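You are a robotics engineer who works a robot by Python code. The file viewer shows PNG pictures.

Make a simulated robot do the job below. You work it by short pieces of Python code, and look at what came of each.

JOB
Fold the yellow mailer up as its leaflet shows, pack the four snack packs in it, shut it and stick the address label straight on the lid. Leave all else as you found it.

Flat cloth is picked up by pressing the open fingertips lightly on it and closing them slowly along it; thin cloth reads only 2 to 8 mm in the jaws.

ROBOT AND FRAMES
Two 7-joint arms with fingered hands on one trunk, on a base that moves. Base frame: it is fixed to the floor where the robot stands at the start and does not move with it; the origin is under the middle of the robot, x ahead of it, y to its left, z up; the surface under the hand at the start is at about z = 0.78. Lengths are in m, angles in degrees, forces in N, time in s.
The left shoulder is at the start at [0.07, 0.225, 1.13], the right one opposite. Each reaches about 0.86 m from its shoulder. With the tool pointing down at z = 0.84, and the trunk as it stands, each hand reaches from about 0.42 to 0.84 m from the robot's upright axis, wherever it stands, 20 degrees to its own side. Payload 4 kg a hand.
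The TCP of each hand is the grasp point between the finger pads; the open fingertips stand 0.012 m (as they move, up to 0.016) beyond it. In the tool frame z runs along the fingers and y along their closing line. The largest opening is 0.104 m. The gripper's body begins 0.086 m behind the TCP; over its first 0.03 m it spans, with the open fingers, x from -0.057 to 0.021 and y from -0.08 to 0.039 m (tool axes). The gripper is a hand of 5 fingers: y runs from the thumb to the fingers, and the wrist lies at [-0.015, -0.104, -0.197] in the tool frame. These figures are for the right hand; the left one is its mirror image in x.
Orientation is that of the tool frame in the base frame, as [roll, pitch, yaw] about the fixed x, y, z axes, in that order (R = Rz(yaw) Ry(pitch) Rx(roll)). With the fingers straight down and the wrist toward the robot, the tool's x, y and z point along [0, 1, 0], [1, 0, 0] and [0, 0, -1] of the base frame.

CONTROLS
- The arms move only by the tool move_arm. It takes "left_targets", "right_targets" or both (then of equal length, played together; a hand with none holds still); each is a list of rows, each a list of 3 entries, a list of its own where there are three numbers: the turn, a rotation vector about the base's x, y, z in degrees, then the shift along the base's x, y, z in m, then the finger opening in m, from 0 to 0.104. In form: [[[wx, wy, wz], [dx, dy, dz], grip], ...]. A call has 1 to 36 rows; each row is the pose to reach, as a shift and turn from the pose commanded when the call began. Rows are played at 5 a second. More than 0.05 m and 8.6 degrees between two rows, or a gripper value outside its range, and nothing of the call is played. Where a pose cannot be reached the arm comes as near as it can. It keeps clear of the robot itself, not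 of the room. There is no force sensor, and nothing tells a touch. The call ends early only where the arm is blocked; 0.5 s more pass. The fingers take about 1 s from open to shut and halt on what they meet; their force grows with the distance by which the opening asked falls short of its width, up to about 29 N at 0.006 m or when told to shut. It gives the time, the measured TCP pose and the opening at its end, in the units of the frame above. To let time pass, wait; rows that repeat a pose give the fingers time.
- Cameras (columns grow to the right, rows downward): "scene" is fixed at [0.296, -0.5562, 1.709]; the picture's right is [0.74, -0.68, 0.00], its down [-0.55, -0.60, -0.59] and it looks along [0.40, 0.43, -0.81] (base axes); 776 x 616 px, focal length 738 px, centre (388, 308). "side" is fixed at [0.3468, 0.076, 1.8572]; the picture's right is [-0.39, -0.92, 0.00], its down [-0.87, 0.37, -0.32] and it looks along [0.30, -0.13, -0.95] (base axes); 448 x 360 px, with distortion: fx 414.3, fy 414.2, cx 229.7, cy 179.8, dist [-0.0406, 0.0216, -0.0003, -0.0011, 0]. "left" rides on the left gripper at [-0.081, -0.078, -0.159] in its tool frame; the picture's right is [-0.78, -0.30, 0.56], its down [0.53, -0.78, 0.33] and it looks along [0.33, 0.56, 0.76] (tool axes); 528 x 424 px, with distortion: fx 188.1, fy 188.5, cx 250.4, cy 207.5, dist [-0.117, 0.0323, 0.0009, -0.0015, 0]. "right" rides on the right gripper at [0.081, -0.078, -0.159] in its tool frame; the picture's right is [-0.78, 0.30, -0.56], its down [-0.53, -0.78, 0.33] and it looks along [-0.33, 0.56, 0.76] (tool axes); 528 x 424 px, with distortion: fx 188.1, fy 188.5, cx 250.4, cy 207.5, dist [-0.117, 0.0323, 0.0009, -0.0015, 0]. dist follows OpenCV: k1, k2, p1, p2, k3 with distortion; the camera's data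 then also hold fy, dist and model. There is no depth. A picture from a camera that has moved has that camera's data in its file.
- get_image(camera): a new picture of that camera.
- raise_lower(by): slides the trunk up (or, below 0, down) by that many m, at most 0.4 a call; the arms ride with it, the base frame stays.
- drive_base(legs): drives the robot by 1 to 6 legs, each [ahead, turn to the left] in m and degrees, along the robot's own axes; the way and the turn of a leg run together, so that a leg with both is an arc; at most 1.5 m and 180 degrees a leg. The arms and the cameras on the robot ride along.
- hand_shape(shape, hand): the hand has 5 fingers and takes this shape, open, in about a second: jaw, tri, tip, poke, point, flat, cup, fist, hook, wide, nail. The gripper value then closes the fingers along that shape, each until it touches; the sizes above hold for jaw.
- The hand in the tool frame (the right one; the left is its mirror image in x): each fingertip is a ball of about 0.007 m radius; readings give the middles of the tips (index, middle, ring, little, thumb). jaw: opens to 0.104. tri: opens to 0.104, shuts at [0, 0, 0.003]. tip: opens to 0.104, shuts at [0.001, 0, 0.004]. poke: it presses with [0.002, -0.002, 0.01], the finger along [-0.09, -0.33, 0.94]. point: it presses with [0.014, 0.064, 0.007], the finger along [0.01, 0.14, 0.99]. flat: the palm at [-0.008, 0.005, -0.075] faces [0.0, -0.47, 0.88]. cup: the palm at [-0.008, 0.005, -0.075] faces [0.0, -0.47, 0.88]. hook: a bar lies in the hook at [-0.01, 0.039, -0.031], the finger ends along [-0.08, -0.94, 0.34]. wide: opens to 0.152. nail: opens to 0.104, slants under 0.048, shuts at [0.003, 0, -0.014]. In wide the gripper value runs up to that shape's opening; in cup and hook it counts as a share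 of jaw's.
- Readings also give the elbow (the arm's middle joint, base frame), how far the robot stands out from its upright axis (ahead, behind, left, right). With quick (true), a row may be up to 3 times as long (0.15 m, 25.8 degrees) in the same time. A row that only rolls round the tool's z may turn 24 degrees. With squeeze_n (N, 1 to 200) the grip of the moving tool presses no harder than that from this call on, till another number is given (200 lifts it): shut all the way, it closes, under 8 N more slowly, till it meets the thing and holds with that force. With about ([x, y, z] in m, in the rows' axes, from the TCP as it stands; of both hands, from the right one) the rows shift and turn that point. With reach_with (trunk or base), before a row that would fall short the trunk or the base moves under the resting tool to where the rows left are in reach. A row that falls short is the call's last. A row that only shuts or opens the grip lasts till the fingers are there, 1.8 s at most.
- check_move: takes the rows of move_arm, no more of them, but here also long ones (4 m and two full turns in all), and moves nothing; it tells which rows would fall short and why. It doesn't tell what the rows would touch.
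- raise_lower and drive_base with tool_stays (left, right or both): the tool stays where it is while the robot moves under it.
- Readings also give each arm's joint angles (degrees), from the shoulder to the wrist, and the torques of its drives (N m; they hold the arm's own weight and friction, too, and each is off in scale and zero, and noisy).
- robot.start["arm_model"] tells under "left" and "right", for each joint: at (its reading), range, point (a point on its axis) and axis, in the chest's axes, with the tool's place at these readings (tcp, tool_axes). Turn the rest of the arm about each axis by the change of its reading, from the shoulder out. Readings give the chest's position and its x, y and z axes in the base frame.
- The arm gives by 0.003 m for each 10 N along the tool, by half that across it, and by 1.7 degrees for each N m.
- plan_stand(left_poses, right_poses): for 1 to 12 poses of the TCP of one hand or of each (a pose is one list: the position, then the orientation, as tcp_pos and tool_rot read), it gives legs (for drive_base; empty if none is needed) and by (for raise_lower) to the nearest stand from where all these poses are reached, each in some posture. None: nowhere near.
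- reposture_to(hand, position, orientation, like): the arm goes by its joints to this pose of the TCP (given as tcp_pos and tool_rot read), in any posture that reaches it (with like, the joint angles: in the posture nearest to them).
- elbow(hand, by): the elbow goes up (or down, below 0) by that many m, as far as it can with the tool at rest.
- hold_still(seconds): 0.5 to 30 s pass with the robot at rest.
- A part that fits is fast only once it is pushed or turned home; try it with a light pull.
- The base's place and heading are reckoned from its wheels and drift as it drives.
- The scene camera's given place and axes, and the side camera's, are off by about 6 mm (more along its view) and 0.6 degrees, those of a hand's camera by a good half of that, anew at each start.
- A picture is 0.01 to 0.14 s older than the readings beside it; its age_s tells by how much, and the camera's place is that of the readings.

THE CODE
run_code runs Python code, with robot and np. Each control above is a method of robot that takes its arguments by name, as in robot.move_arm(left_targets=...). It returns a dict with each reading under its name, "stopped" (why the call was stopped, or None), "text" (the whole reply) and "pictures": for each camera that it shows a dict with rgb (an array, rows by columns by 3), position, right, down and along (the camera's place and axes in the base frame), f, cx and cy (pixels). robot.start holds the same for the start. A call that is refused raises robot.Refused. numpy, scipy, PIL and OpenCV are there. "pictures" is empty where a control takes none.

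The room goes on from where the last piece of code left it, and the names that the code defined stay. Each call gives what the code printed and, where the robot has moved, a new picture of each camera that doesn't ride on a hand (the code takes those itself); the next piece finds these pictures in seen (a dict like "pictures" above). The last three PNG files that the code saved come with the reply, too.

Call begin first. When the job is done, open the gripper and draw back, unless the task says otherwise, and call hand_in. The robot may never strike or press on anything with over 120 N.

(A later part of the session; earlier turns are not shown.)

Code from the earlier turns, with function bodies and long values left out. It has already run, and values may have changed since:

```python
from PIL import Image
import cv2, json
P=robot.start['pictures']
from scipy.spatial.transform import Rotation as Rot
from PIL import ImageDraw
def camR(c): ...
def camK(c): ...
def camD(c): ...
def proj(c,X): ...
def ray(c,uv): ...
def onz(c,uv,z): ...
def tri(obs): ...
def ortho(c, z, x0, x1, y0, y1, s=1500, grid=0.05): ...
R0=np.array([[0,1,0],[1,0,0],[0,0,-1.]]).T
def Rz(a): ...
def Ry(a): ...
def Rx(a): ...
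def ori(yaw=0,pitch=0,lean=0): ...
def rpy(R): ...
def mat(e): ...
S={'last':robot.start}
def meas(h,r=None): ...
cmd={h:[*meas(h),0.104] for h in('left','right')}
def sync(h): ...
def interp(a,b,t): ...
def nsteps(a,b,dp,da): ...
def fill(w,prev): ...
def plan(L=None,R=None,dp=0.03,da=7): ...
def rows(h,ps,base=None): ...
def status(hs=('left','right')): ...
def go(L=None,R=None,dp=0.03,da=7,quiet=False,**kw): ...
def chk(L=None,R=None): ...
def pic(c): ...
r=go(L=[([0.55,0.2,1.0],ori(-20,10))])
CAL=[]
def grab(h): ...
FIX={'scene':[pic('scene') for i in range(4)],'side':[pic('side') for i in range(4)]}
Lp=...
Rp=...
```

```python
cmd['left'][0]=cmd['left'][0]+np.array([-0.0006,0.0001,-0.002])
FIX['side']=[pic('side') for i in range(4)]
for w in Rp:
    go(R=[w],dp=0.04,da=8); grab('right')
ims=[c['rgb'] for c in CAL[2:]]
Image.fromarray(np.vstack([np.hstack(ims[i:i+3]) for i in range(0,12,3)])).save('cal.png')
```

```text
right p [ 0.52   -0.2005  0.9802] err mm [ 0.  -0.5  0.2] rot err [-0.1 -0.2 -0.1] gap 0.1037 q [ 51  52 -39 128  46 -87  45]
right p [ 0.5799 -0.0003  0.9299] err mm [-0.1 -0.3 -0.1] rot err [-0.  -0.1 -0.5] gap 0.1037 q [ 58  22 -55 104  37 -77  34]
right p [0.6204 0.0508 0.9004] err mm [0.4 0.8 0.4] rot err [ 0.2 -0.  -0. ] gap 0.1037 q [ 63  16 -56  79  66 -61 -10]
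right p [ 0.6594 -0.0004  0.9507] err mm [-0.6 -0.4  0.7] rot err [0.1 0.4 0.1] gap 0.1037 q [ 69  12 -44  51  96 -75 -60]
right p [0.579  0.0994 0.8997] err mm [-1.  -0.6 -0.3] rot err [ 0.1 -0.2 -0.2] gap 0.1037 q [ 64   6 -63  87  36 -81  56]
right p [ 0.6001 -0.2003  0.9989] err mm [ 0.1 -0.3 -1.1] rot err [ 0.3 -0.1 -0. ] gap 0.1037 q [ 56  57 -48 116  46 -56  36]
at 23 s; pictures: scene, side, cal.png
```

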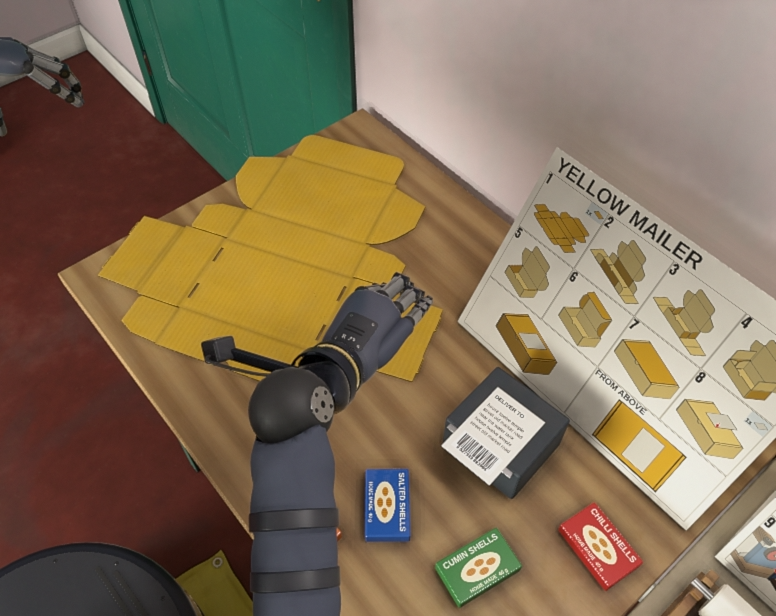

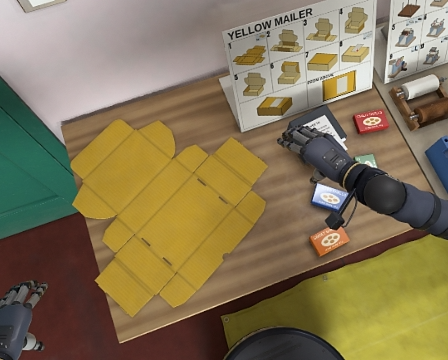

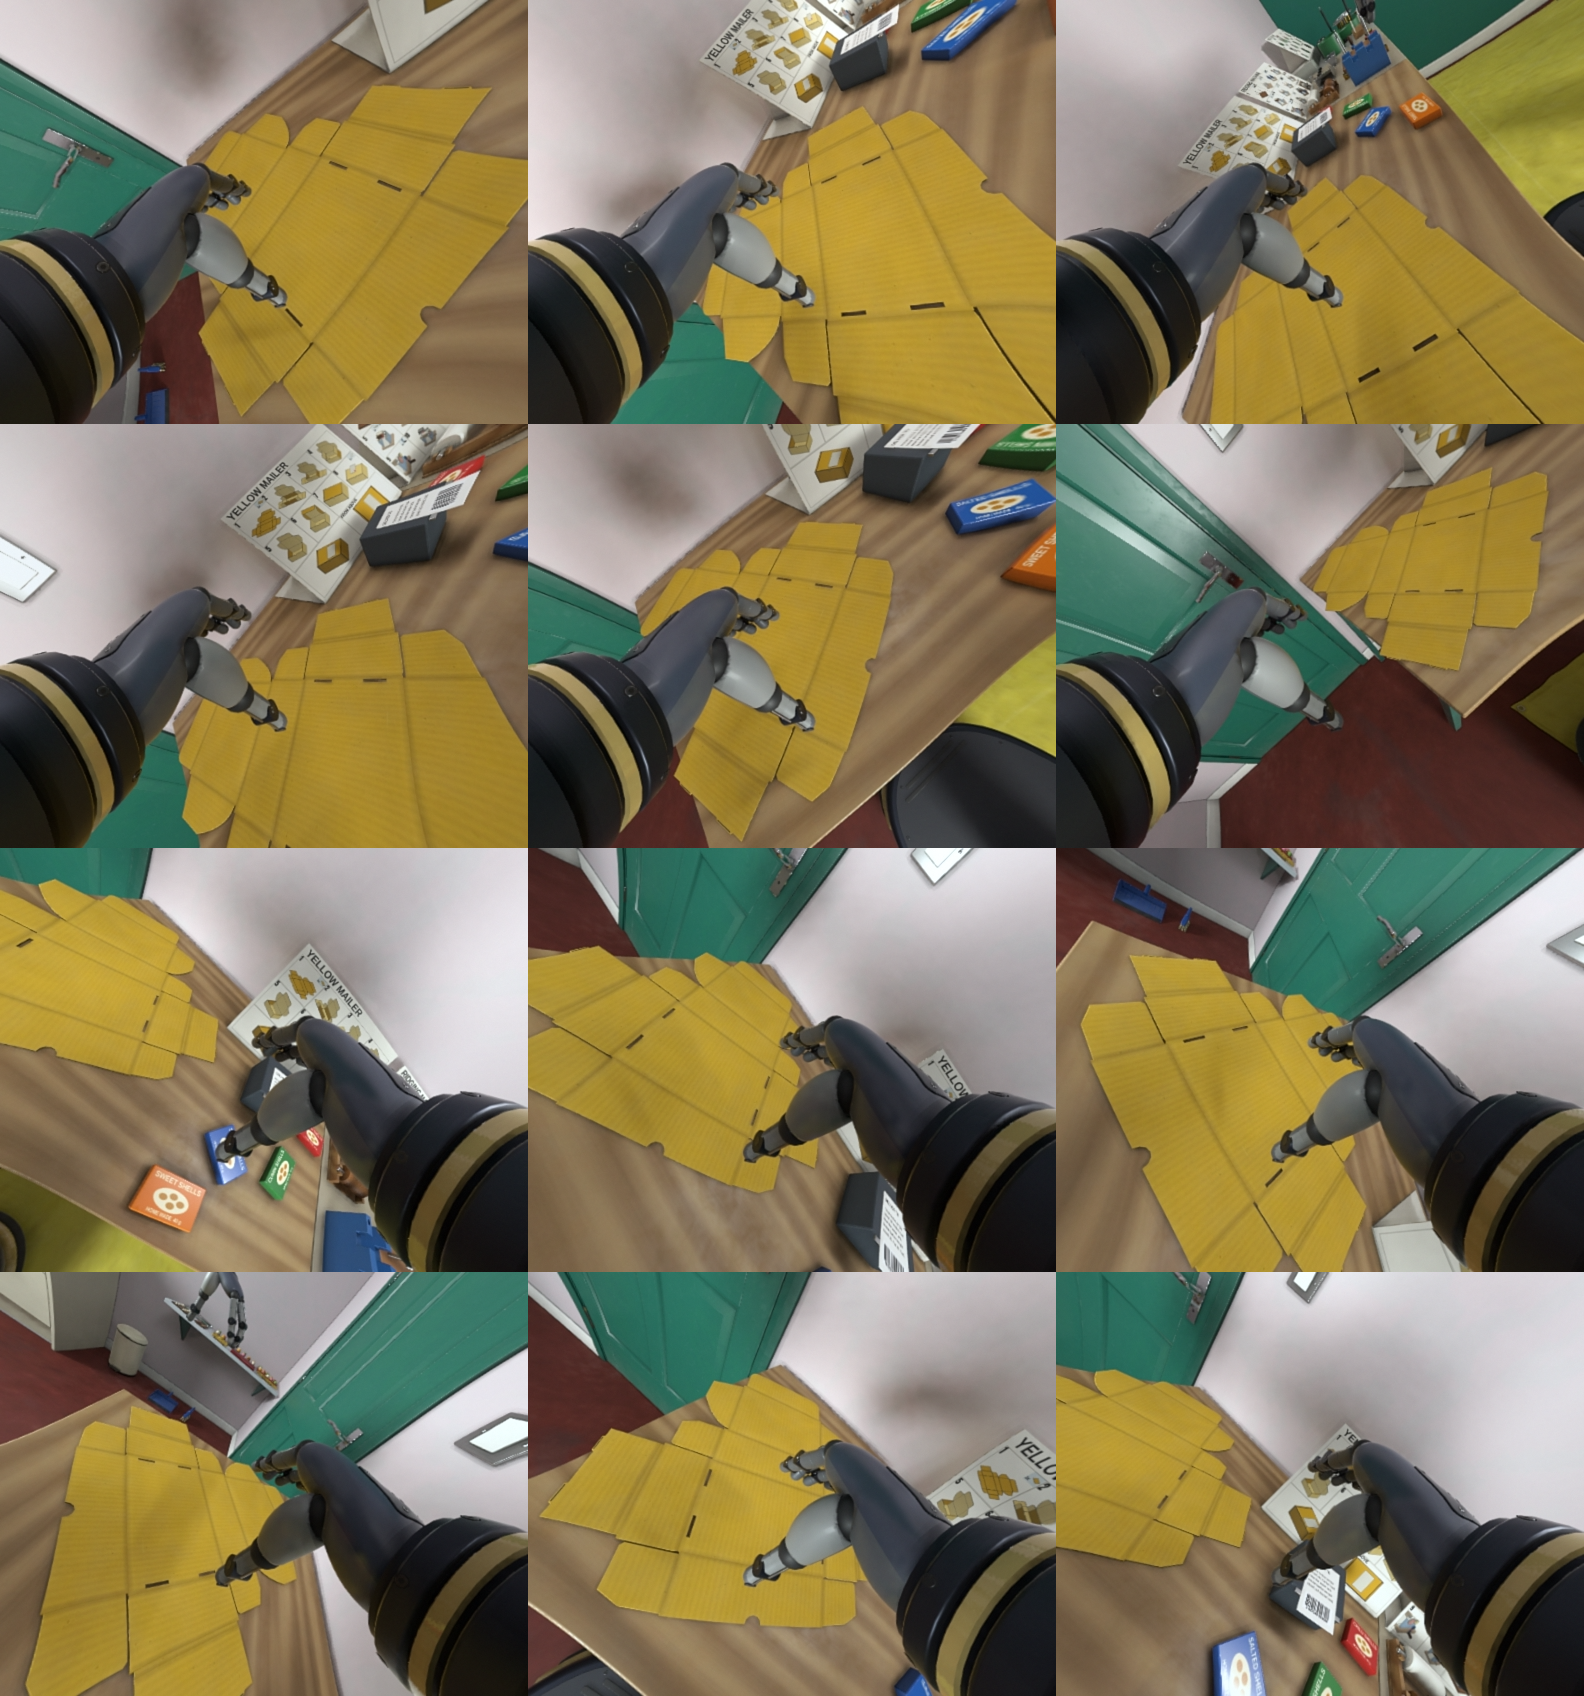

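```python
from scipy.optimize import least_squares
def avgpic(l):
    c=dict(l[0]); c['rgb']=np.mean([x['rgb'] for x in l],0).astype(np.uint8); return c
sc=avgpic(FIX['scene']); sc['name']='scene'; sd=avgpic(FIX['side']); sd['name']='side'
kp=[(435,721),(489,828),(734,575),(787,682),(710,893),(203,787),(295,970),(455,998),(940,765),(1019,618),(930,433),(810,476),(770,405),(668,427),(668,233),(565,240),(500,160),(250,285),(366,571),(278,648),(310,722),(415,930),(912,688),(507,882),(818,730),(408,676),(717,522),(224,1041),(263,95)]
KP=np.array([[1.1-v/1500,0.5-u/1500,0.78] for u,v in kp])
def patch(c,X,half,s=2000):
    n=int(half*s); a=(np.arange(-n,n+1))/s
    G=np.stack(np.broadcast_arrays(X[0]-a[:,None],X[1]-a[None,:],X[2]),-1)
    uv=proj(c,G).astype(np.float32)
    return cv2.remap(c['rgb'],uv[...,0],uv[...,1],cv2.INTER_CUBIC),uv
def feat(im):
    f=cv2.cvtColor(im,cv2.COLOR_RGB2LAB).astype(np.float32)[...,[0,2]]
    return cv2.GaussianBlur(f,(0,0),1.5)
def match(cref,Xref,c,X,search=0.025,half=0.018):
    T,_=patch(cref,Xref,half); I,uv=patch(c,X,half+search)
    m=cv2.matchTemplate(feat(I),feat(T),cv2.TM_CCOEFF_NORMED)
    _,mx,_,(j,i)=cv2.minMaxLoc(m)
    if min(i,j)==0 or max(i,j)==len(m)-1: return None,0
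    di=0.5*(m[i-1,j]-m[i+1,j])/(m[i-1,j]-2*m[i,j]+m[i+1,j]); dj=0.5*(m[i,j-1]-m[i,j+1])/(m[i,j-1]-2*m[i,j]+m[i,j+1])
    n=(len(m)-1)/2
    Y=X+np.array([-(i+di-n)/2000,-(j+dj-n)/2000,0])
    p=proj(c,Y); H,W=c['rgb'].shape[:2]
    if not(8<p[0]<W-8 and 8<p[1]<H-8): return None,0
    return p,mx
views=[sc,sd]+CAL
OBS=[]
for k,X in enumerate(KP):
    OBS.append((0,k,proj(sc,X)))
    for vi,c in enumerate(views[1:],1):
        p,mx=match(sc,X,c,X)
        if mx>0.8: OBS.append((vi,k,p))
print(len(OBS))
names=['scene','side','left','right']
def corr(c,par):
    d=dict(c); R=camR(c)
    R2=Rot.from_rotvec(par[:3]).as_matrix()@R
    d['position']=c['position']+R.T@par[3:6]; d['right'],d['down'],d['along']=R2
    return d
def res(x,OBS):
    cp=x[:24].reshape(4,6); vp=x[24:24+6*len(views)].reshape(-1,6); X=x[24+6*len(views):].reshape(-1,3)
    out=[]
    for vi,c in enumerate(views):
        o=[(k,p) for v,k,p in OBS if v==vi]
        if not o: continue
        cc=corr(c,cp[names.index(c['name'])]+vp[vi]*(vi>1))
        out.append((proj(cc,X[[k for k,p in o]])-np.array([p for k,p in o])).ravel()/0.4)
    sg=np.array([[.01]*3+[.006]*3]*2+[[.006]*3+[.0035]*3]*2)
    out.append((cp/sg).ravel()); out.append((vp/np.array([.0015]*3+[.0005]*3)).ravel())
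    return np.concatenate(out)
x0=np.r_[np.zeros(24+6*len(views)),KP.ravel()]
sol=least_squares(res,x0,args=(OBS,),loss='soft_l1',x_scale=0.003,max_nfev=60)
CP=sol.x[:24].reshape(4,6); X3=sol.x[24+6*len(views):].reshape(-1,3)
print(np.degrees(CP[:,:3]),CP[:,3:]*1000)
print(np.c_[np.array(kp),X3,[sum(1 for o in OBS if o[1]==k) for k in range(len(kp))]])
print(np.median(np.abs(sol.fun[:2*len(OBS)]))*0.4)
```

```text
321
[[ 0.2266  0.2124  0.0505]
 [ 0.101  -0.2329  0.1321]
 [ 0.382   0.1405  0.3707]
 [ 0.3892 -0.3522  0.2995]] [[ 3.1063  3.0617  4.1289]
 [ 0.2915 -2.3735 -5.1258]
 [-2.5132  5.6397  4.4676]
 [ 0.6461  2.6664  8.0101]]
[[ 435.      721.        0.6118    0.1994    0.7822   11.    ]
 [ 489.      828.        0.5413    0.164     0.7825   11.    ]
 [ 734.      575.        0.7086    0.0026    0.782    14.    ]
 [ 787.      682.        0.6384   -0.0324    0.7821   15.    ]
 [ 710.      893.        0.4992    0.0184    0.7824   14.    ]
 [ 203.      787.        0.5677    0.352     0.7826    9.    ]
 [ 295.      970.        0.4472    0.2914    0.7831    6.    ]
 [ 455.      998.        0.4293    0.1859    0.7831    8.    ]
 [ 940.      765.        0.5838   -0.1333    0.7824   13.    ]
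 [1019.      618.        0.681    -0.1853    0.7823   12.    ]
 [ 930.      433.        0.8028   -0.1266    0.7817   13.    ]
 [ 810.      476.        0.7743   -0.0472    0.782    13.    ]
 [ 770.      405.        0.8207   -0.0214    0.782    13.    ]
 [ 668.      427.        0.8063    0.0466    0.7815   11.    ]
 [ 668.      233.        0.9329    0.0454    0.7815   11.    ]
 [ 565.      240.        0.9291    0.1143    0.7813   12.    ]
 [ 500.      160.        0.9811    0.1567    0.7819   10.    ]
 [ 250.      285.        0.8983    0.3211    0.782    11.    ]
 [ 366.      571.        0.7105    0.2454    0.7817   13.    ]
 [ 278.      648.        0.659     0.3024    0.7828    8.    ]
 [ 310.      722.        0.6109    0.2817    0.7828    9.    ]
 [ 415.      930.        0.4742    0.2124    0.7826   10.    ]
 [ 912.      688.        0.6348   -0.1146    0.7821   14.    ]
 [ 507.      882.        0.5057    0.1526    0.7818   11.    ]
 [ 818.      730.        0.607    -0.0529    0.7817   15.    ]
 [ 408.      676.        0.6416    0.2179    0.7816   11.    ]
 [ 717.      522.        0.7439    0.0142    0.7817   12.    ]
 [ 224.     1041.        0.4012    0.3433    0.7778    5.    ]
 [ 263.       95.        1.0405    0.3354    0.7626    6.    ]]
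0.08143899519420472
at 23 s; pictures: none, as the robot has not moved
```

```python
def fixc(c,name):
    d=corr(c,CP[names.index(name)]); d['name']=name; return d
def pic(n,k=1):
    l=[robot.get_image(camera=n)['pictures'][n] for i in range(k)]
    return fixc(avgpic(l),n)
V=[fixc(c,c['name']) for c in views]
sl=X3[:4]; ctr=sl.mean(0); w=(sl[0]+sl[1]-sl[2]-sl[3])/2; yaw=np.degrees(np.arctan2(-w[0],w[1]))
print(ctr,yaw,np.linalg.norm(w))
# box frame: origin floor centre on table, u (x) toward the back/lid, v (y) to the left
BOX={'p':np.array([ctr[0],ctr[1],0.7795]),'yaw':yaw}
def b2w(X,B=None):
    B=B or BOX; return np.asarray(X,float)@Rz(B['yaw']).T+B['p']
def w2b(X,B=None):
    B=B or BOX; return (np.asarray(X,float)-B['p'])@Rz(B['yaw'])
def orthoB(c,z,x0,x1,y0,y1,s=2500,grid=0.02,B=None):
    H=int((x1-x0)*s);W=int((y1-y0)*s)
    xs=x1-(np.arange(H)+.5)/s; ys=y1-(np.arange(W)+.5)/s
    X=b2w(np.stack(np.broadcast_arrays(xs[:,None],ys[None,:],z),-1),B)
    uv=proj(c,X).astype(np.float32)
    im=Image.fromarray(cv2.remap(c['rgb'],uv[...,0],uv[...,1],cv2.INTER_CUBIC))
    if grid:
        d=ImageDraw.Draw(im)
        for x in np.arange(np.ceil(x0/grid)*grid,x1,grid):
            d.text((0,(x1-x)*s-5),'%d'%round(x*1000),fill=(0,255,255))
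            for y in np.arange(np.ceil(y0/grid)*grid,y1,grid):
                u,v=(y1-y)*s,(x1-x)*s
                d.line([u-2,v,u+2,v],fill=(0,90,255));d.line([u,v-2,u,v+2],fill=(0,90,255))
        for y in np.arange(np.ceil(y0/grid)*grid,y1,grid): d.text(((y1-y)*s-8,0),'%d'%round(y*1000),fill=(0,255,255))
    return im
orthoB(V[0],0.0025,-0.17,0.39,-0.29,0.29).save('a.png')
orthoB(V[2+2+2],0.0025,-0.16,0.16,0.0,0.28,s=4000).save('b.png')
```

```text
[0.625  0.0834 0.7822] 26.249912136007666 0.21927760149980074
at 23 s; pictures: a.png, b.png
```

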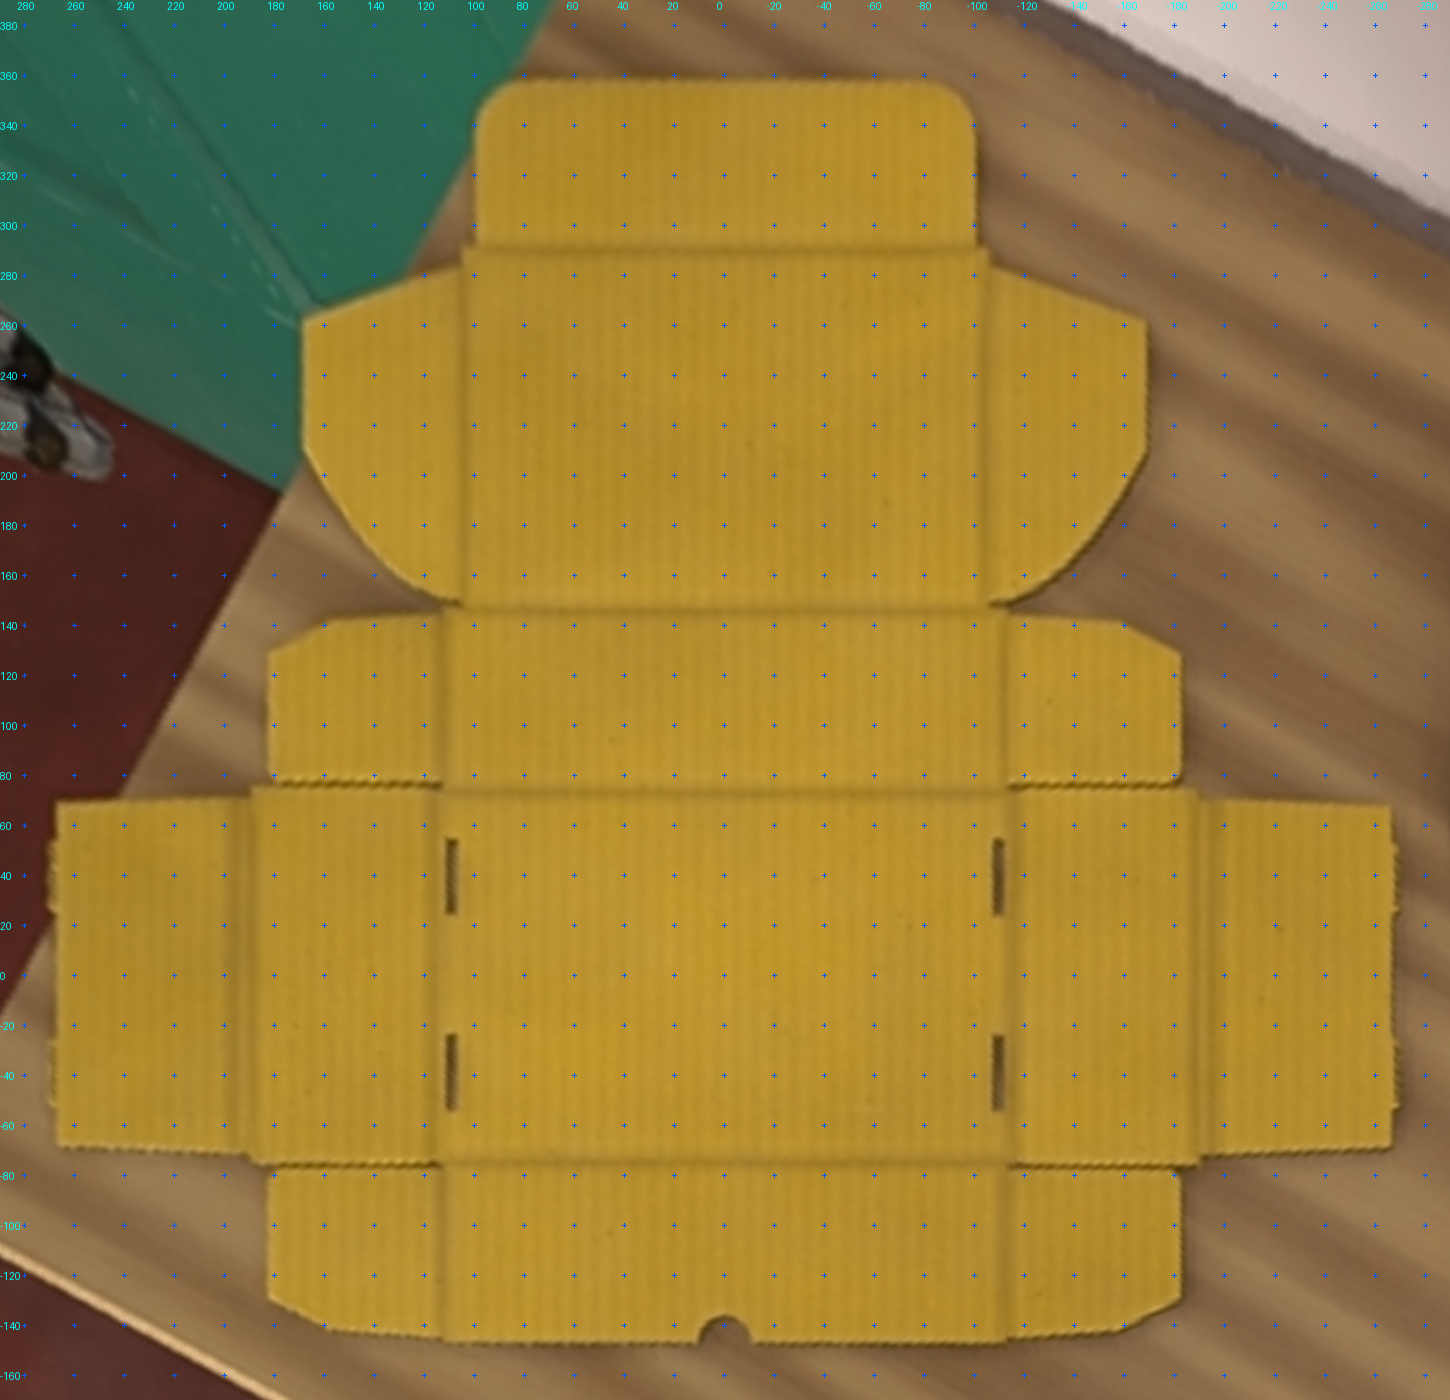

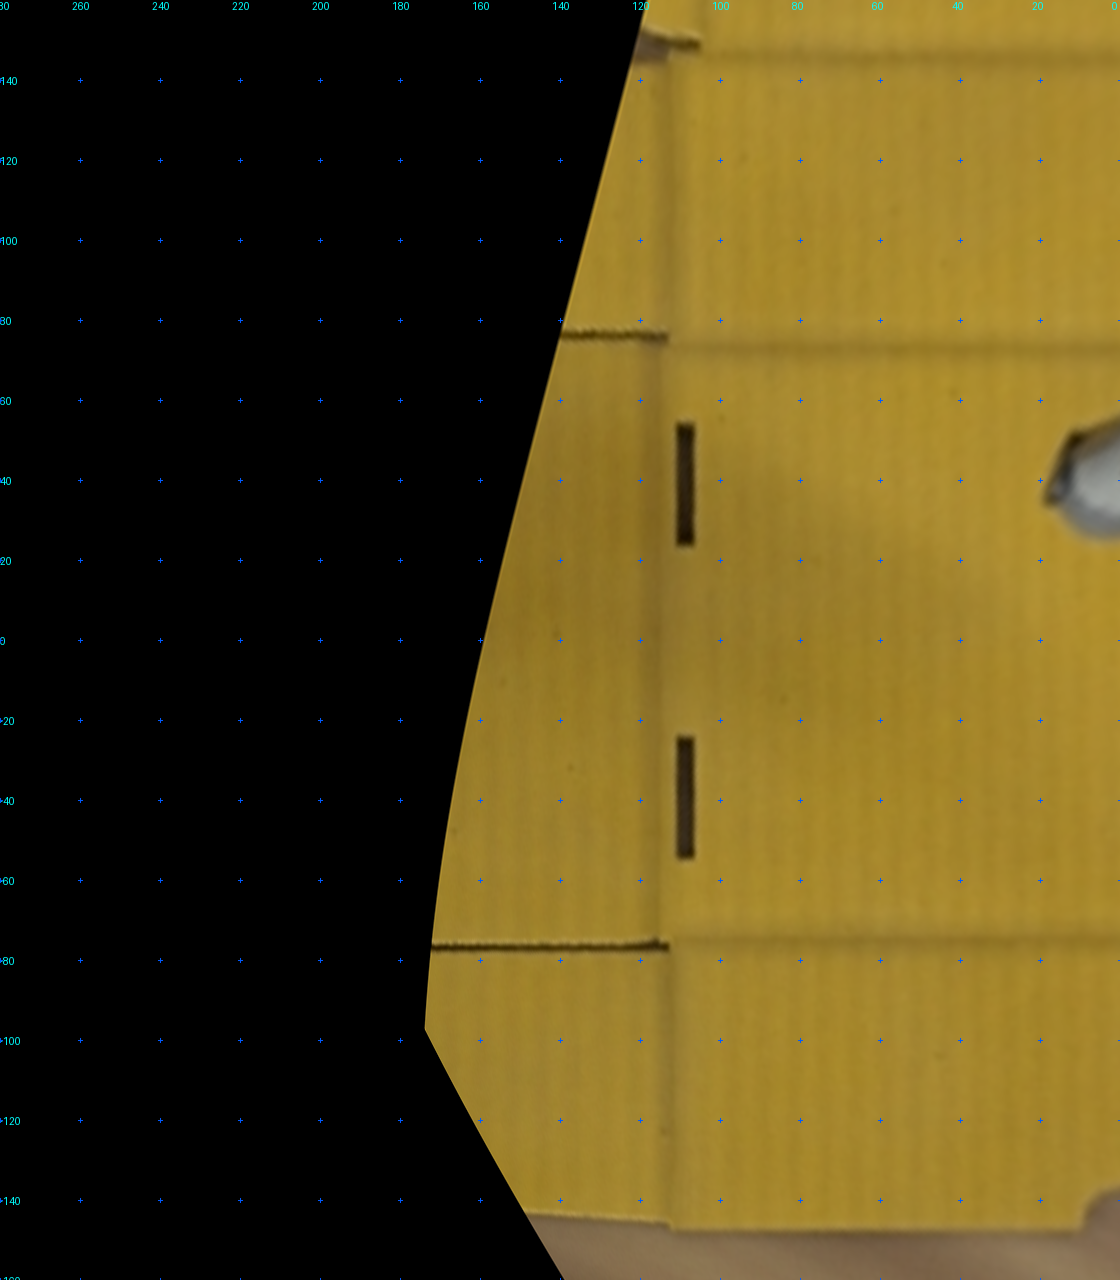

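```python
def frame_xz(x,z):
    x=np.array(x,float);x/=np.linalg.norm(x); z=np.array(z,float); z-=x*(z@x); z/=np.linalg.norm(z)
    return np.array([x,np.cross(z,x),z]).T
pT=np.array([0.58,-0.1,1.15]); 
Rs=frame_xz(V[0]['position']-(pT+np.array([-0.03,-0.03,-0.03])),[0.75,0.6,0.5])
print(Rs, chk(R=[(pT,Rs)]))
go(R=[([0.58,-0.15,1.1],None),(pT,Rs)],dp=0.04,da=8)
def toolview(c,h,s=2200,yr=(-0.15,0.13),zr=(-0.24,0.03),x=0.0):
    p,R=meas(h)
    ys=np.arange(yr[0],yr[1],1/s); zs=np.arange(zr[0],zr[1],1/s)
    X=np.stack(np.broadcast_arrays(x,ys[None,:],zs[:,None]),-1)@R.T+p
    uv=proj(c,X).astype(np.float32)
    im=Image.fromarray(cv2.remap(c['rgb'],uv[...,0],uv[...,1],cv2.INTER_CUBIC)); d=ImageDraw.Draw(im)
    for y in np.arange(-0.14,0.13,0.02):
        d.text(((y-yr[0])*s-8,0),'%d'%round(y*1000),fill=(0,255,255))
        for z in np.arange(-0.24,0.03,0.02):
            u,v=(y-yr[0])*s,(z-zr[0])*s; d.ellipse([u-1,v-1,u+1,v+1],fill=(0,255,255)); d.text((0,v-5),'%d'%round(z*1000),fill=(0,255,255))
    for t in S['last'][h+'_fingertips']:
        u,v=(t[1]-yr[0])*s,(t[2]-zr[0])*s; d.ellipse([u-.007*s,v-.007*s,u+.007*s,v+.007*s],outline=(255,0,0))
    return im
def shape(h,sh):
    r=robot.hand_shape(shape=sh,hand=h); S['last']=r; cmd[h][2]=0.152 if sh=='wide' else 0.104; return r
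TV=[];TIPS={}
def rec(n):
    im=toolview(pic('scene',2),'right'); ImageDraw.Draw(im).text((300,20),n,fill=(255,255,0)); TV.append(np.array(im)); TIPS[n]=np.array(S['last']['right_fingertips']); print(n,S['last']['right_finger_gap'],S['last']['right_fingertips'])
rec('jaw'); go(R=[(None,None,0.0)],quiet=True); rec('jaw0')
for sh in ['poke','point','flat']:
    shape('right',sh); rec(sh)
shape('right','nail'); go(R=[(None,None,0.04)],quiet=True); rec('nail40')
Image.fromarray(np.vstack([np.hstack(TV[:3]),np.hstack(TV[3:6])])).save('a.png')
```

```text
[[-0.3284  0.692   0.6429]
 [-0.5587 -0.6911  0.4585]
 [ 0.7616 -0.2087  0.6136]] every row is in reach
right fingertips at the last pose, as now bent (base frame): [[0.62, -0.142, 1.144], [0.627, -0.133, 1.132], [0.63, -0.125, 1.116], [0.621, -0.124, 1.094], [0.54, -0.059, 1.164]]
right p [ 0.5791 -0.0985  1.15  ] err mm [-0.9  1.5  0. ] rot err [0.1 0.  0.3] gap 0.1037 q [ 18   1 -23 122 -46 -37 163]
jaw 0.1037 [[0.0065, 0.0582, 0.003], [-0.0113, 0.0594, 0.0045], [-0.0283, 0.0589, -0.0001], [-0.0434, 0.0571, -0.0192], [0.0001, -0.0591, 0.002]]
jaw0 0.0001 [[0.0062, 0.0036, 0.0033], [-0.0114, 0.0025, 0.0039], [-0.0267, 0.0045, 0.0], [-0.0429, 0.0062, -0.011], [-0.0002, -0.0062, 0.0026]]
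poke 0.0001 [[0.0021, 0.0064, 0.0049], [-0.0089, -0.0039, -0.0424], [-0.0251, -0.0073, -0.0499], [-0.0372, -0.008, -0.0567], [0.0118, 0.0008, -0.0391]]
point 0.0001 [[0.0137, 0.0595, 0.0022], [-0.0101, -0.0078, -0.0529], [-0.0253, -0.0111, -0.0579], [-0.037, -0.0097, -0.0603], [0.0194, 0.0316, -0.0255]]
flat 0.0001 [[0.0122, 0.0942, -0.0226], [-0.01, 0.1, -0.0119], [-0.0321, 0.0885, -0.0146], [-0.0559, 0.0674, -0.029], [0.0415, 0.0555, -0.0463]]
nail40 0.0405 [[0.0022, 0.0257, -0.0135], [-0.0093, -0.0037, -0.047], [-0.0249, -0.0078, -0.0556], [-0.0363, -0.0078, -0.0625], [0.0016, -0.0274, -0.0149]]
at 39 s; pictures: scene, side, a.png
```

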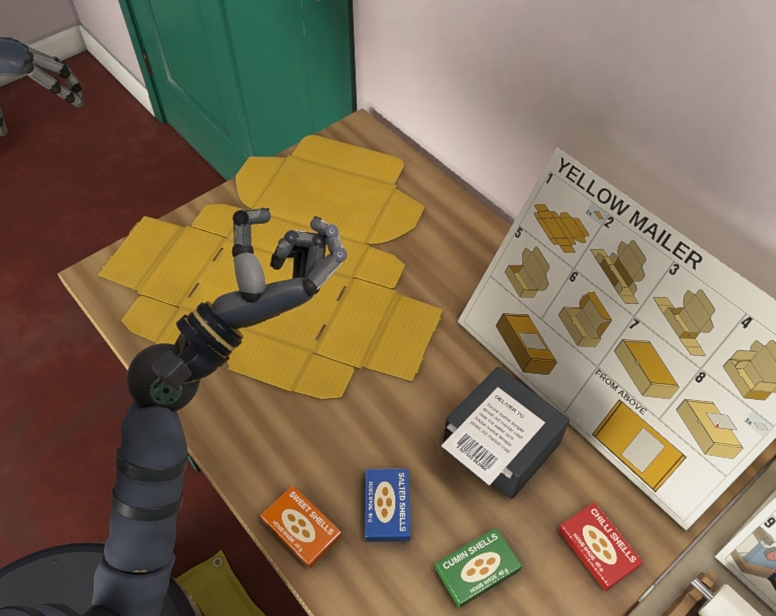

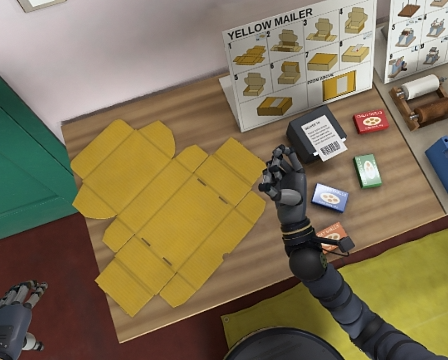

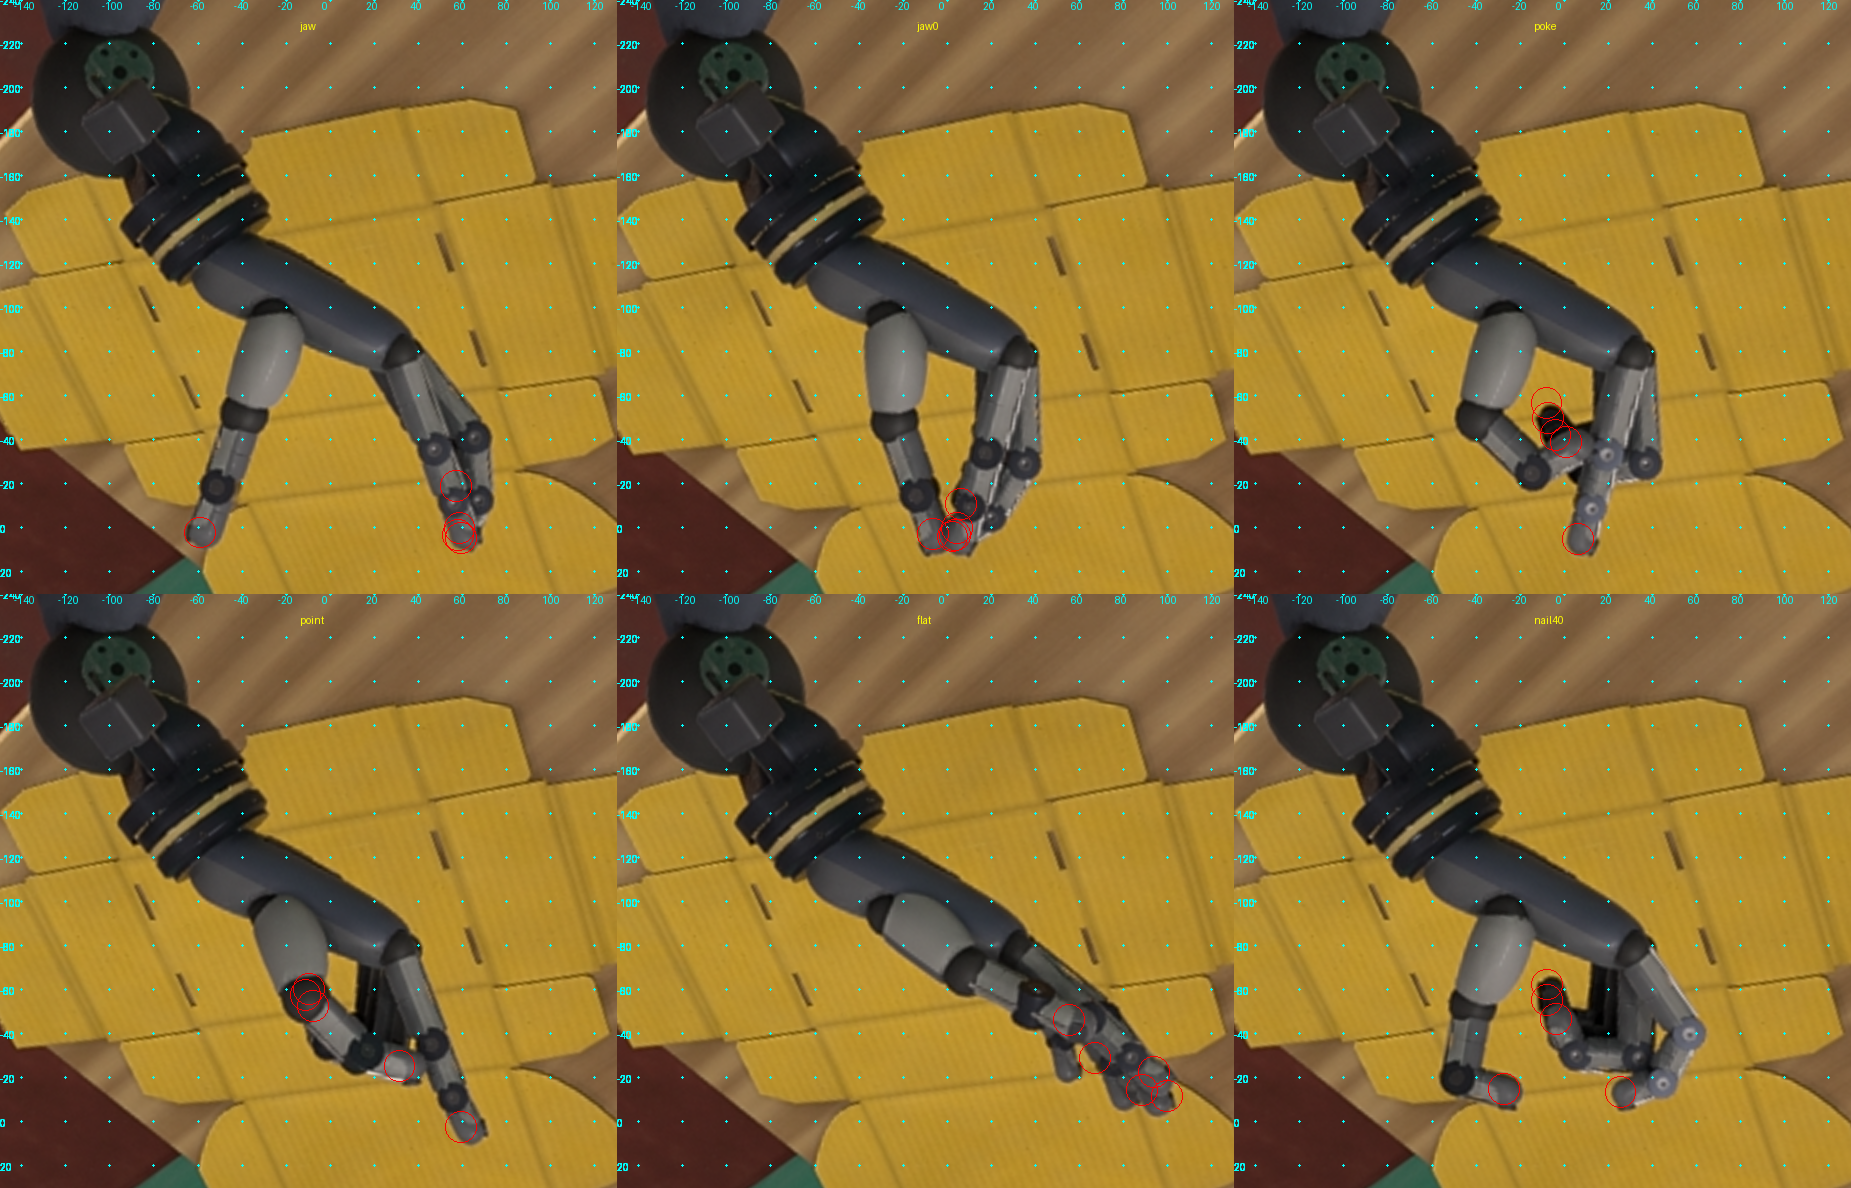

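```python
TV=[]
go(R=[(None,None,0.07)],quiet=True); rec('nail70')
for sh in ['hook','wide','fist']:
    shape('right',sh); rec(sh)
shape('right','tip'); go(R=[(None,None,0.01)],quiet=True); rec('tip10')
shape('right','jaw'); go(R=[(None,None,0.04)],quiet=True); rec('jaw40')
Image.fromarray(np.vstack([np.hstack(TV[:3]),np.hstack(TV[3:6])])).resize((1500,963)).save('a.png')
```

```text
nail70 0.0702 [[-0.0002, 0.0421, 0.0032], [-0.0093, -0.0037, -0.047], [-0.0249, -0.0078, -0.0556], [-0.0363, -0.0078, -0.0625], [0.0003, -0.0429, 0.0028]]
hook 0.0401 [[0.008, 0.0346, -0.016], [-0.0108, 0.0396, -0.0091], [-0.0287, 0.032, -0.0152], [-0.0485, 0.0243, -0.0286], [0.049, 0.0487, -0.0433]]
wide 0.1279 [[0.006, 0.0822, -0.0142], [-0.0112, 0.0805, -0.0122], [-0.0267, 0.0757, -0.0149], [-0.0457, 0.0746, -0.0344], [0.0051, -0.08, -0.0105]]
fist 0.0 [[0.0057, -0.0063, -0.0529], [-0.0101, -0.0082, -0.0517], [-0.0263, -0.0096, -0.0588], [-0.0381, -0.0109, -0.0622], [0.021, 0.0206, -0.0195]]
tip10 0.0111 [[0.0008, 0.0124, 0.0037], [-0.0101, -0.0043, -0.0472], [-0.0245, -0.0062, -0.0567], [-0.0371, -0.0079, -0.0621], [-0.0004, -0.0126, 0.0027]]
jaw40 0.0405 [[0.0059, 0.0276, 0.0043], [-0.0109, 0.0273, 0.0043], [-0.027, 0.0268, -0.0011], [-0.0423, 0.0297, -0.0114], [-0.0005, -0.0267, 0.0026]]
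at 50 s; pictures: scene, side, a.png
```

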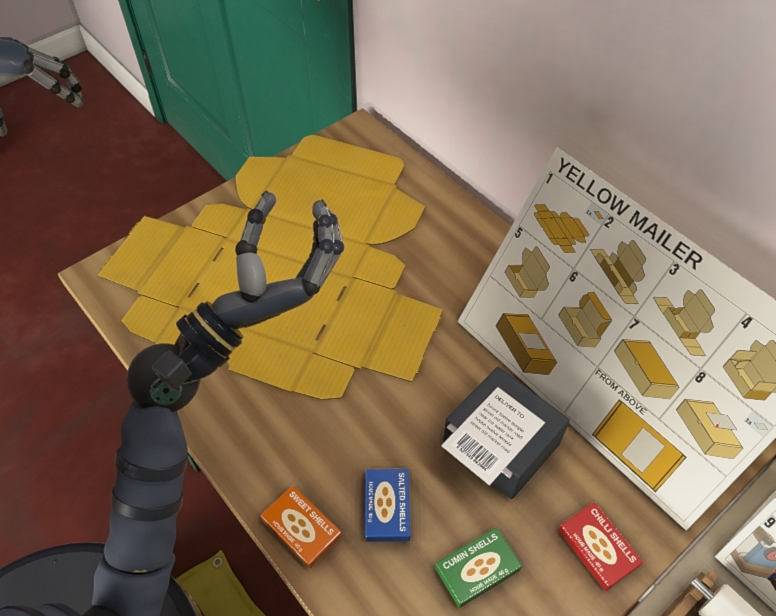

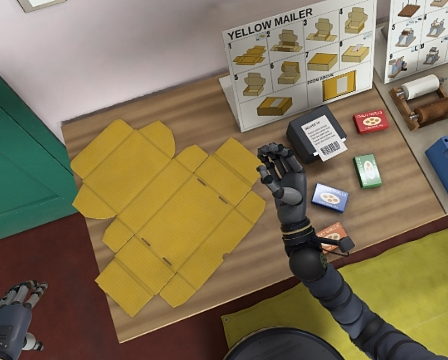

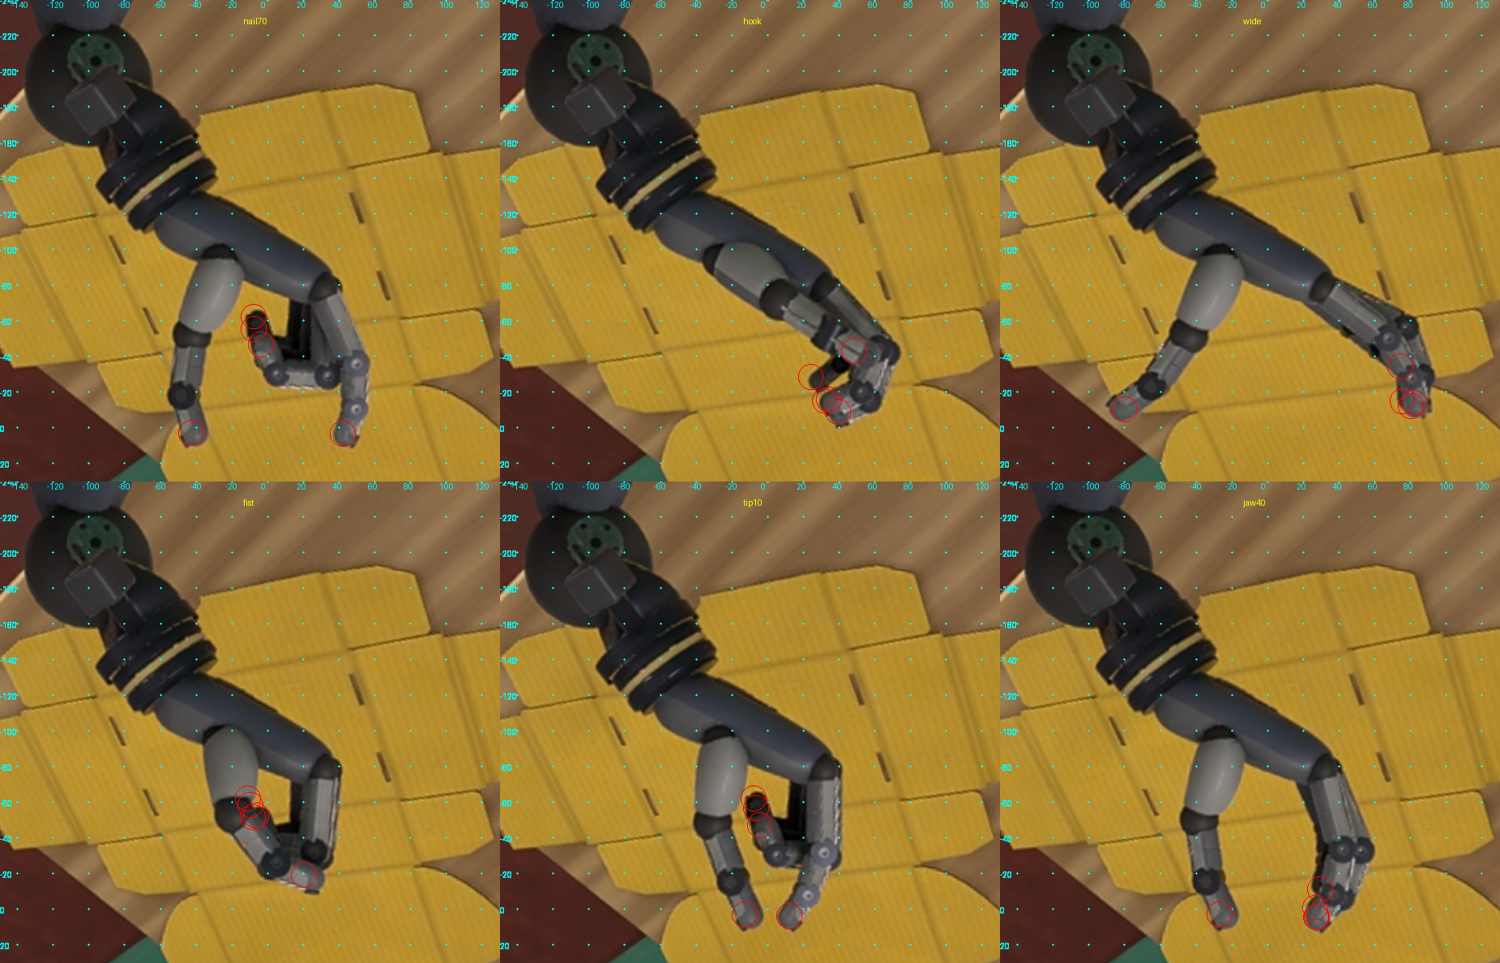

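```python
ZT=0.7795
def mir(p): return [(x,-y) for x,y in p]
PAN={} # name: parent, hinge point, axis, polygon(mm)
def addp(n,par,hp,ax,poly): PAN[n]=(par,np.array([*hp,0.])/1000,np.array([*ax,0.]),np.c_[np.array(poly,float),np.zeros(len(poly))]/1000)
addp('floor',None,(0,0),(1,0),[(-74,-116.5),(74,-116.5),(74,116.5),(-74,116.5)])
addp('F','floor',(-74,0),(0,1),[(-74,-113),(-74,113),(-147,113),(-147,10),(-137,5),(-137,-5),(-147,-10),(-147,-113)])
addp('B','floor',(74,0),(0,-1),[(74,-113),(146.5,-113),(146.5,113),(74,113)])
addp('lid','B',(146.5,0),(0,-1),[(146.5,-105),(290.5,-105),(290.5,105),(146.5,105)])
addp('T','lid',(290.5,0),(0,-1),[(290.5,-100),(338,-100),(352,-94),(358,-80),(358,80),(352,94),(338,100),(290.5,100)])
for sn,s in(('L',1),('R',-1)):
    m=(lambda p:p) if s>0 else mir
    ear=[(77,113),(77,183),(129,183),(142,159),(145,113)]
    addp('eB'+sn,'B',(0,113*s),(s,0),m(ear)); addp('eF'+sn,'F',(0,113*s),(s,0),m([(-x,y) for x,y in ear]))
    addp('S'+sn,'floor',(0,116.5*s),(s,0),m([(-75.5,116.5),(75.5,116.5),(75.5,190),(-75.5,190)]))
    addp('r'+sn,'S'+sn,(0,190*s),(s,0),m([(-72,190),(72,190),(72,197),(-72,197)]))
    addp('I'+sn,'r'+sn,(0,197*s),(s,0),m([(-71.5,197),(71.5,197),(69,267.5),(-69,267.5)]))
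    addp('D'+sn,'lid',(0,105*s),(s,0),m([(149,105),(284,105),(262,169),(211,169),(185,153),(165,137),(153,121)]))
ANG={n:0. for n in PAN if n!='floor'}
def ptrans(A=None,B=None):
    A={**ANG,**(A or {})}; B=B or BOX; T={}
    for n,(par,hp,ax,poly) in PAN.items():
        if par is None: T[n]=(Rz(B['yaw']),B['p']+np.array([0,0,0.0013]))
        else:
            Rl=cv2.Rodrigues(ax*np.radians(A[n]))[0]; Rp,tp=T[par]
            T[n]=(Rp@Rl,tp+Rp@(hp-Rl@hp))
    return T
def polys(A=None,B=None):
    T=ptrans(A,B); return {n:PAN[n][3]@T[n][0].T+T[n][1] for n in PAN}
def ppt(n,xyz,A=None,B=None):
    R,t=ptrans(A,B)[n]; return R@np.array(xyz,float)+t
# hand capsules (right hand, tool frame, mm): joints (y,z) for thumb,index,middle
HJ={('jaw',104):[(-39,-50),(-51,-18),(-59,2),(47,-35),(56,-12),(58,3),(66,-41),(68,-13),(59,4)],
('jaw',40):[(-37,-50),(-35,-15),(-27,3),(38,-34),(35,-10),(27,4),(50,-33),(40,-6),(27,4)],
('jaw',0):[(-24,-47),(-14,-15),(-6,3),(17,-34),(8,-11),(4,3),(35,-29),(20,-4),(3,4)],
('poke',0):[(-41,-50),(-14,-25),(1,-39),(19,-33),(13,-9),(6,5),(37,-29),(10,-25),(-4,-42)],
('point',0):[(-10,-55),(15,-32),(31,-25),(46,-35),(55,-11),(59.5,2),(33,-30),(3,-30),(-8,-53)],
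('nail',0):[(-30,-48),(-28,-17),(-7,-14),(45,-35),(26,-16),(7,-14),(33,-29),(5,-30),(-4,-47)],
('nail',40):[(-40,-50),(-48,-19),(-27,-15),(57,-40),(45,-17),(26,-13.5),(33,-29),(5,-30),(-4,-47)],
('tip',0):[(-28,-48),(-17,-15),(-7,3),(27,-32),(17,-8),(7,4),(35,-29),(5,-30),(-4,-47)],
('tip',70):[(-42,-50),(-48,-18),(-43,3),(50,-36),(49,-11),(42,3),(35,-29),(5,-30),(-4,-47)],
('tip',104):[(-39,-50),(-51,-18),(-59,2),(47,-35),(56,-12),(58,3),(35,-29),(5,-30),(-4,-47)],
('flat',0):[(7,-68),(36,-52),(55,-46),(68,-48),(84,-31),(94,-23),(72,-47),(88,-27),(100,-12)],
('hook',0):[(10,-70),(34,-53),(49,-43),(62,-42),(53,-21),(35,-16),(69,-42),(59,-15),(40,-9)],
('wide',0):[(-44,-52),(-65,-25),(-80,-10),(68,-50),(80,-30),(82,-14),(79,-56),(87,-29),(80,-12)]}
SH={'left':'jaw','right':'jaw'}
def hand_pts(h,p,R,g=None,sh=None):
    sh=sh or SH[h]; g=(cmd[h][2] if g is None else g)*1000
    ks=sorted(k[1] for k in HJ if k[0]==sh); A=np.array([HJ[(sh,k)] for k in ks],float)
    J=np.array([[np.interp(g,ks,A[:,i,j]) for j in(0,1)] for i in range(9)])
    tx={'flat':(25,36,42),'hook':(28,42,49),'point':(12,17,19),'poke':(6,10,12)}.get(sh,(3,1,0))
    ix={'flat':12,'point':14,'poke':2,'nail':2,'tip':1}.get(sh,6)
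    C=[('wrist',(-15,-104,-197),(-15,-66,-142),37),('cam',(84,-83,-166),(84,-83,-166),23),('cam',(10,-95,-180),(84,-83,-166),12)]
    for x in(8,-15,-42): C.append(('palm',(x,-50,-118),(x,28 if x>-30 else 15,-84 if x>-30 else -88),14))
    th=[(5,-26,-95)]+[(tx[i],*J[i]) for i in range(3)]
    C+=[('th0',th[0],th[1],14),('th1',th[1],th[2],9),('th2',th[2],th[3],7.3)]
    for nm,x0,x1,b,o,dz in(('ix',8,ix,(32,-80),3,0),('mi',-11,-11,(36,-83),6,0),('ri',-28,-27,(30,-82),6,-4),('li',-45,-43,(22,-85),6,-15)):
        q=[(x0,*b)]+[(x0+(x1-x0)*(i+2)/4,J[o+i][0]+(dz*0.5 if i<2 else 0),J[o+i][1]+dz) for i in range(3)]
        C+=[(nm+'0',q[0],q[1],9),(nm+'1',q[1],q[2],8),(nm+'2',q[2],q[3],7.2)]
    Pp=[];rr=[];nn=[]
    for nm,a,b,r in C:
        a=np.array(a,float);b=np.array(b,float);k=max(2,int(np.linalg.norm(b-a)/(r*0.6))+1)
        for t in np.linspace(0,1,k): Pp.append(a+(b-a)*t); rr.append(r); nn.append(nm)
    Pp=np.array(Pp)/1000
    if h=='left': Pp[:,0]*=-1
    return Pp@R.T+p,np.array(rr)/1000,nn
def dist_poly(Q,poly):
    a=poly[:,:2]; b=np.roll(a,-1,0); q=Q[:,None,:2]
    t=np.clip(((q-a)*(b-a)).sum(-1)/((b-a)**2).sum(-1),0,1)
    d=np.linalg.norm(q-(a+t[...,None]*(b-a)),axis=-1).min(1)
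    x,y=Q[:,0:1],Q[:,1:2]
    ins=(((a[:,1]>y)!=(b[:,1]>y))&(x<(b[:,0]-a[:,0])*(y-a[:,1])/(b[:,1]-a[:,1]+1e-12)+a[:,0])).sum(1)%2==1
    return np.hypot(np.where(ins,0,d),Q[:,2])
def clear(h,p,R,g=None,sh=None,A=None,B=None,other=None,thr=8):
    Pp,rr,nn=hand_pts(h,p,R,g,sh); T=ptrans(A,B); out={}
    for n in PAN:
        d=(dist_poly((Pp-T[n][1])@T[n][0],PAN[n][3])-rr-0.0012)*1000; i=d.argmin()
        if d[i]<thr: out[n]=(nn[i],round(d[i],1))
    d=(Pp[:,2]-rr-ZT)*1000; i=d.argmin()
    if d[i]<thr: out['table']=(nn[i],round(d[i],1))
    o='left' if h=='right' else 'right'
    other=other or cmd[o]
    P2,r2,n2=hand_pts(o,*other)
    D=(np.linalg.norm(Pp[:,None]-P2[None],axis=-1)-rr[:,None]-r2[None])*1000; i,j=np.unravel_index(D.argmin(),D.shape)
    if D[i,j]<30: out['hand']=(nn[i],n2[j],round(D[i,j],1))
    return str(out).replace('np.float64','').replace("'",'')
def shape(h,sh):
    r=robot.hand_shape(shape=sh,hand=h); S['last']=r; cmd[h][2]=0.152 if sh=='wide' else 0.104; SH[h]=sh; return r
def view(c,ctr=None,half=0.2,size=700,A=None,B=None,over=True,extra=None):
    ctr=b2w([0,0,0.04]) if ctr is None else np.array(ctr,float)
    uv=proj(c,ctr); hp=half*c['f']/np.linalg.norm(ctr-c['position']); k=size/(2*hp)
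    M=np.array([[k,0,size/2-k*uv[0]],[0,k,size/2-k*uv[1]]])
    im=cv2.warpAffine(c['rgb'],M,(size,size),flags=cv2.INTER_CUBIC)
    if over:
        ls=list(polys(A,B).values())+(extra or [])
        for pl in ls:
            q=np.concatenate([np.linspace(a,b,6) for a,b in zip(pl,np.roll(pl,-1,0))]); u=proj(c,q)
            if u.min()<-2000 or u.max()>3000: continue
            u=u@M[:,:2].T+M[:,2]
            cv2.polylines(im,[np.round(u*8).astype(np.int32)],True,(0,80,255),1,cv2.LINE_AA,3)
    S['M_'+c['name']]=M
    return im
def save(ims,n='a.png'): Image.fromarray(np.hstack(ims) if isinstance(ims,list) else ims).save(n)
go(R=[([0.52,-0.2,1.02],ori(20,10),0.04)],dp=0.04,da=8)
# table edges & things from the calibrated scene picture
for n,uv in {'tblFL':(58,273),'tblBL':(363,108),'tblF':(305,609)}.items(): print(n,onz(V[0],uv,ZT))
save(view(pic('scene'),half=0.36,ctr=b2w([0.08,0,0]),size=900))
```

```text
right p [ 0.52   -0.2014  1.0198] err mm [ 0.  -1.4 -0.2] rot err [ 0.   0.2 -0.3] gap 0.041 q [ 84  64 -69 124  66 -68  43]
tblFL [0.402  0.3408 0.7795]
tblBL [1.0271 0.3138 0.7795]
tblF [ 0.3732 -0.3262  0.7795]
at 54 s; pictures: scene, side, a.png
```

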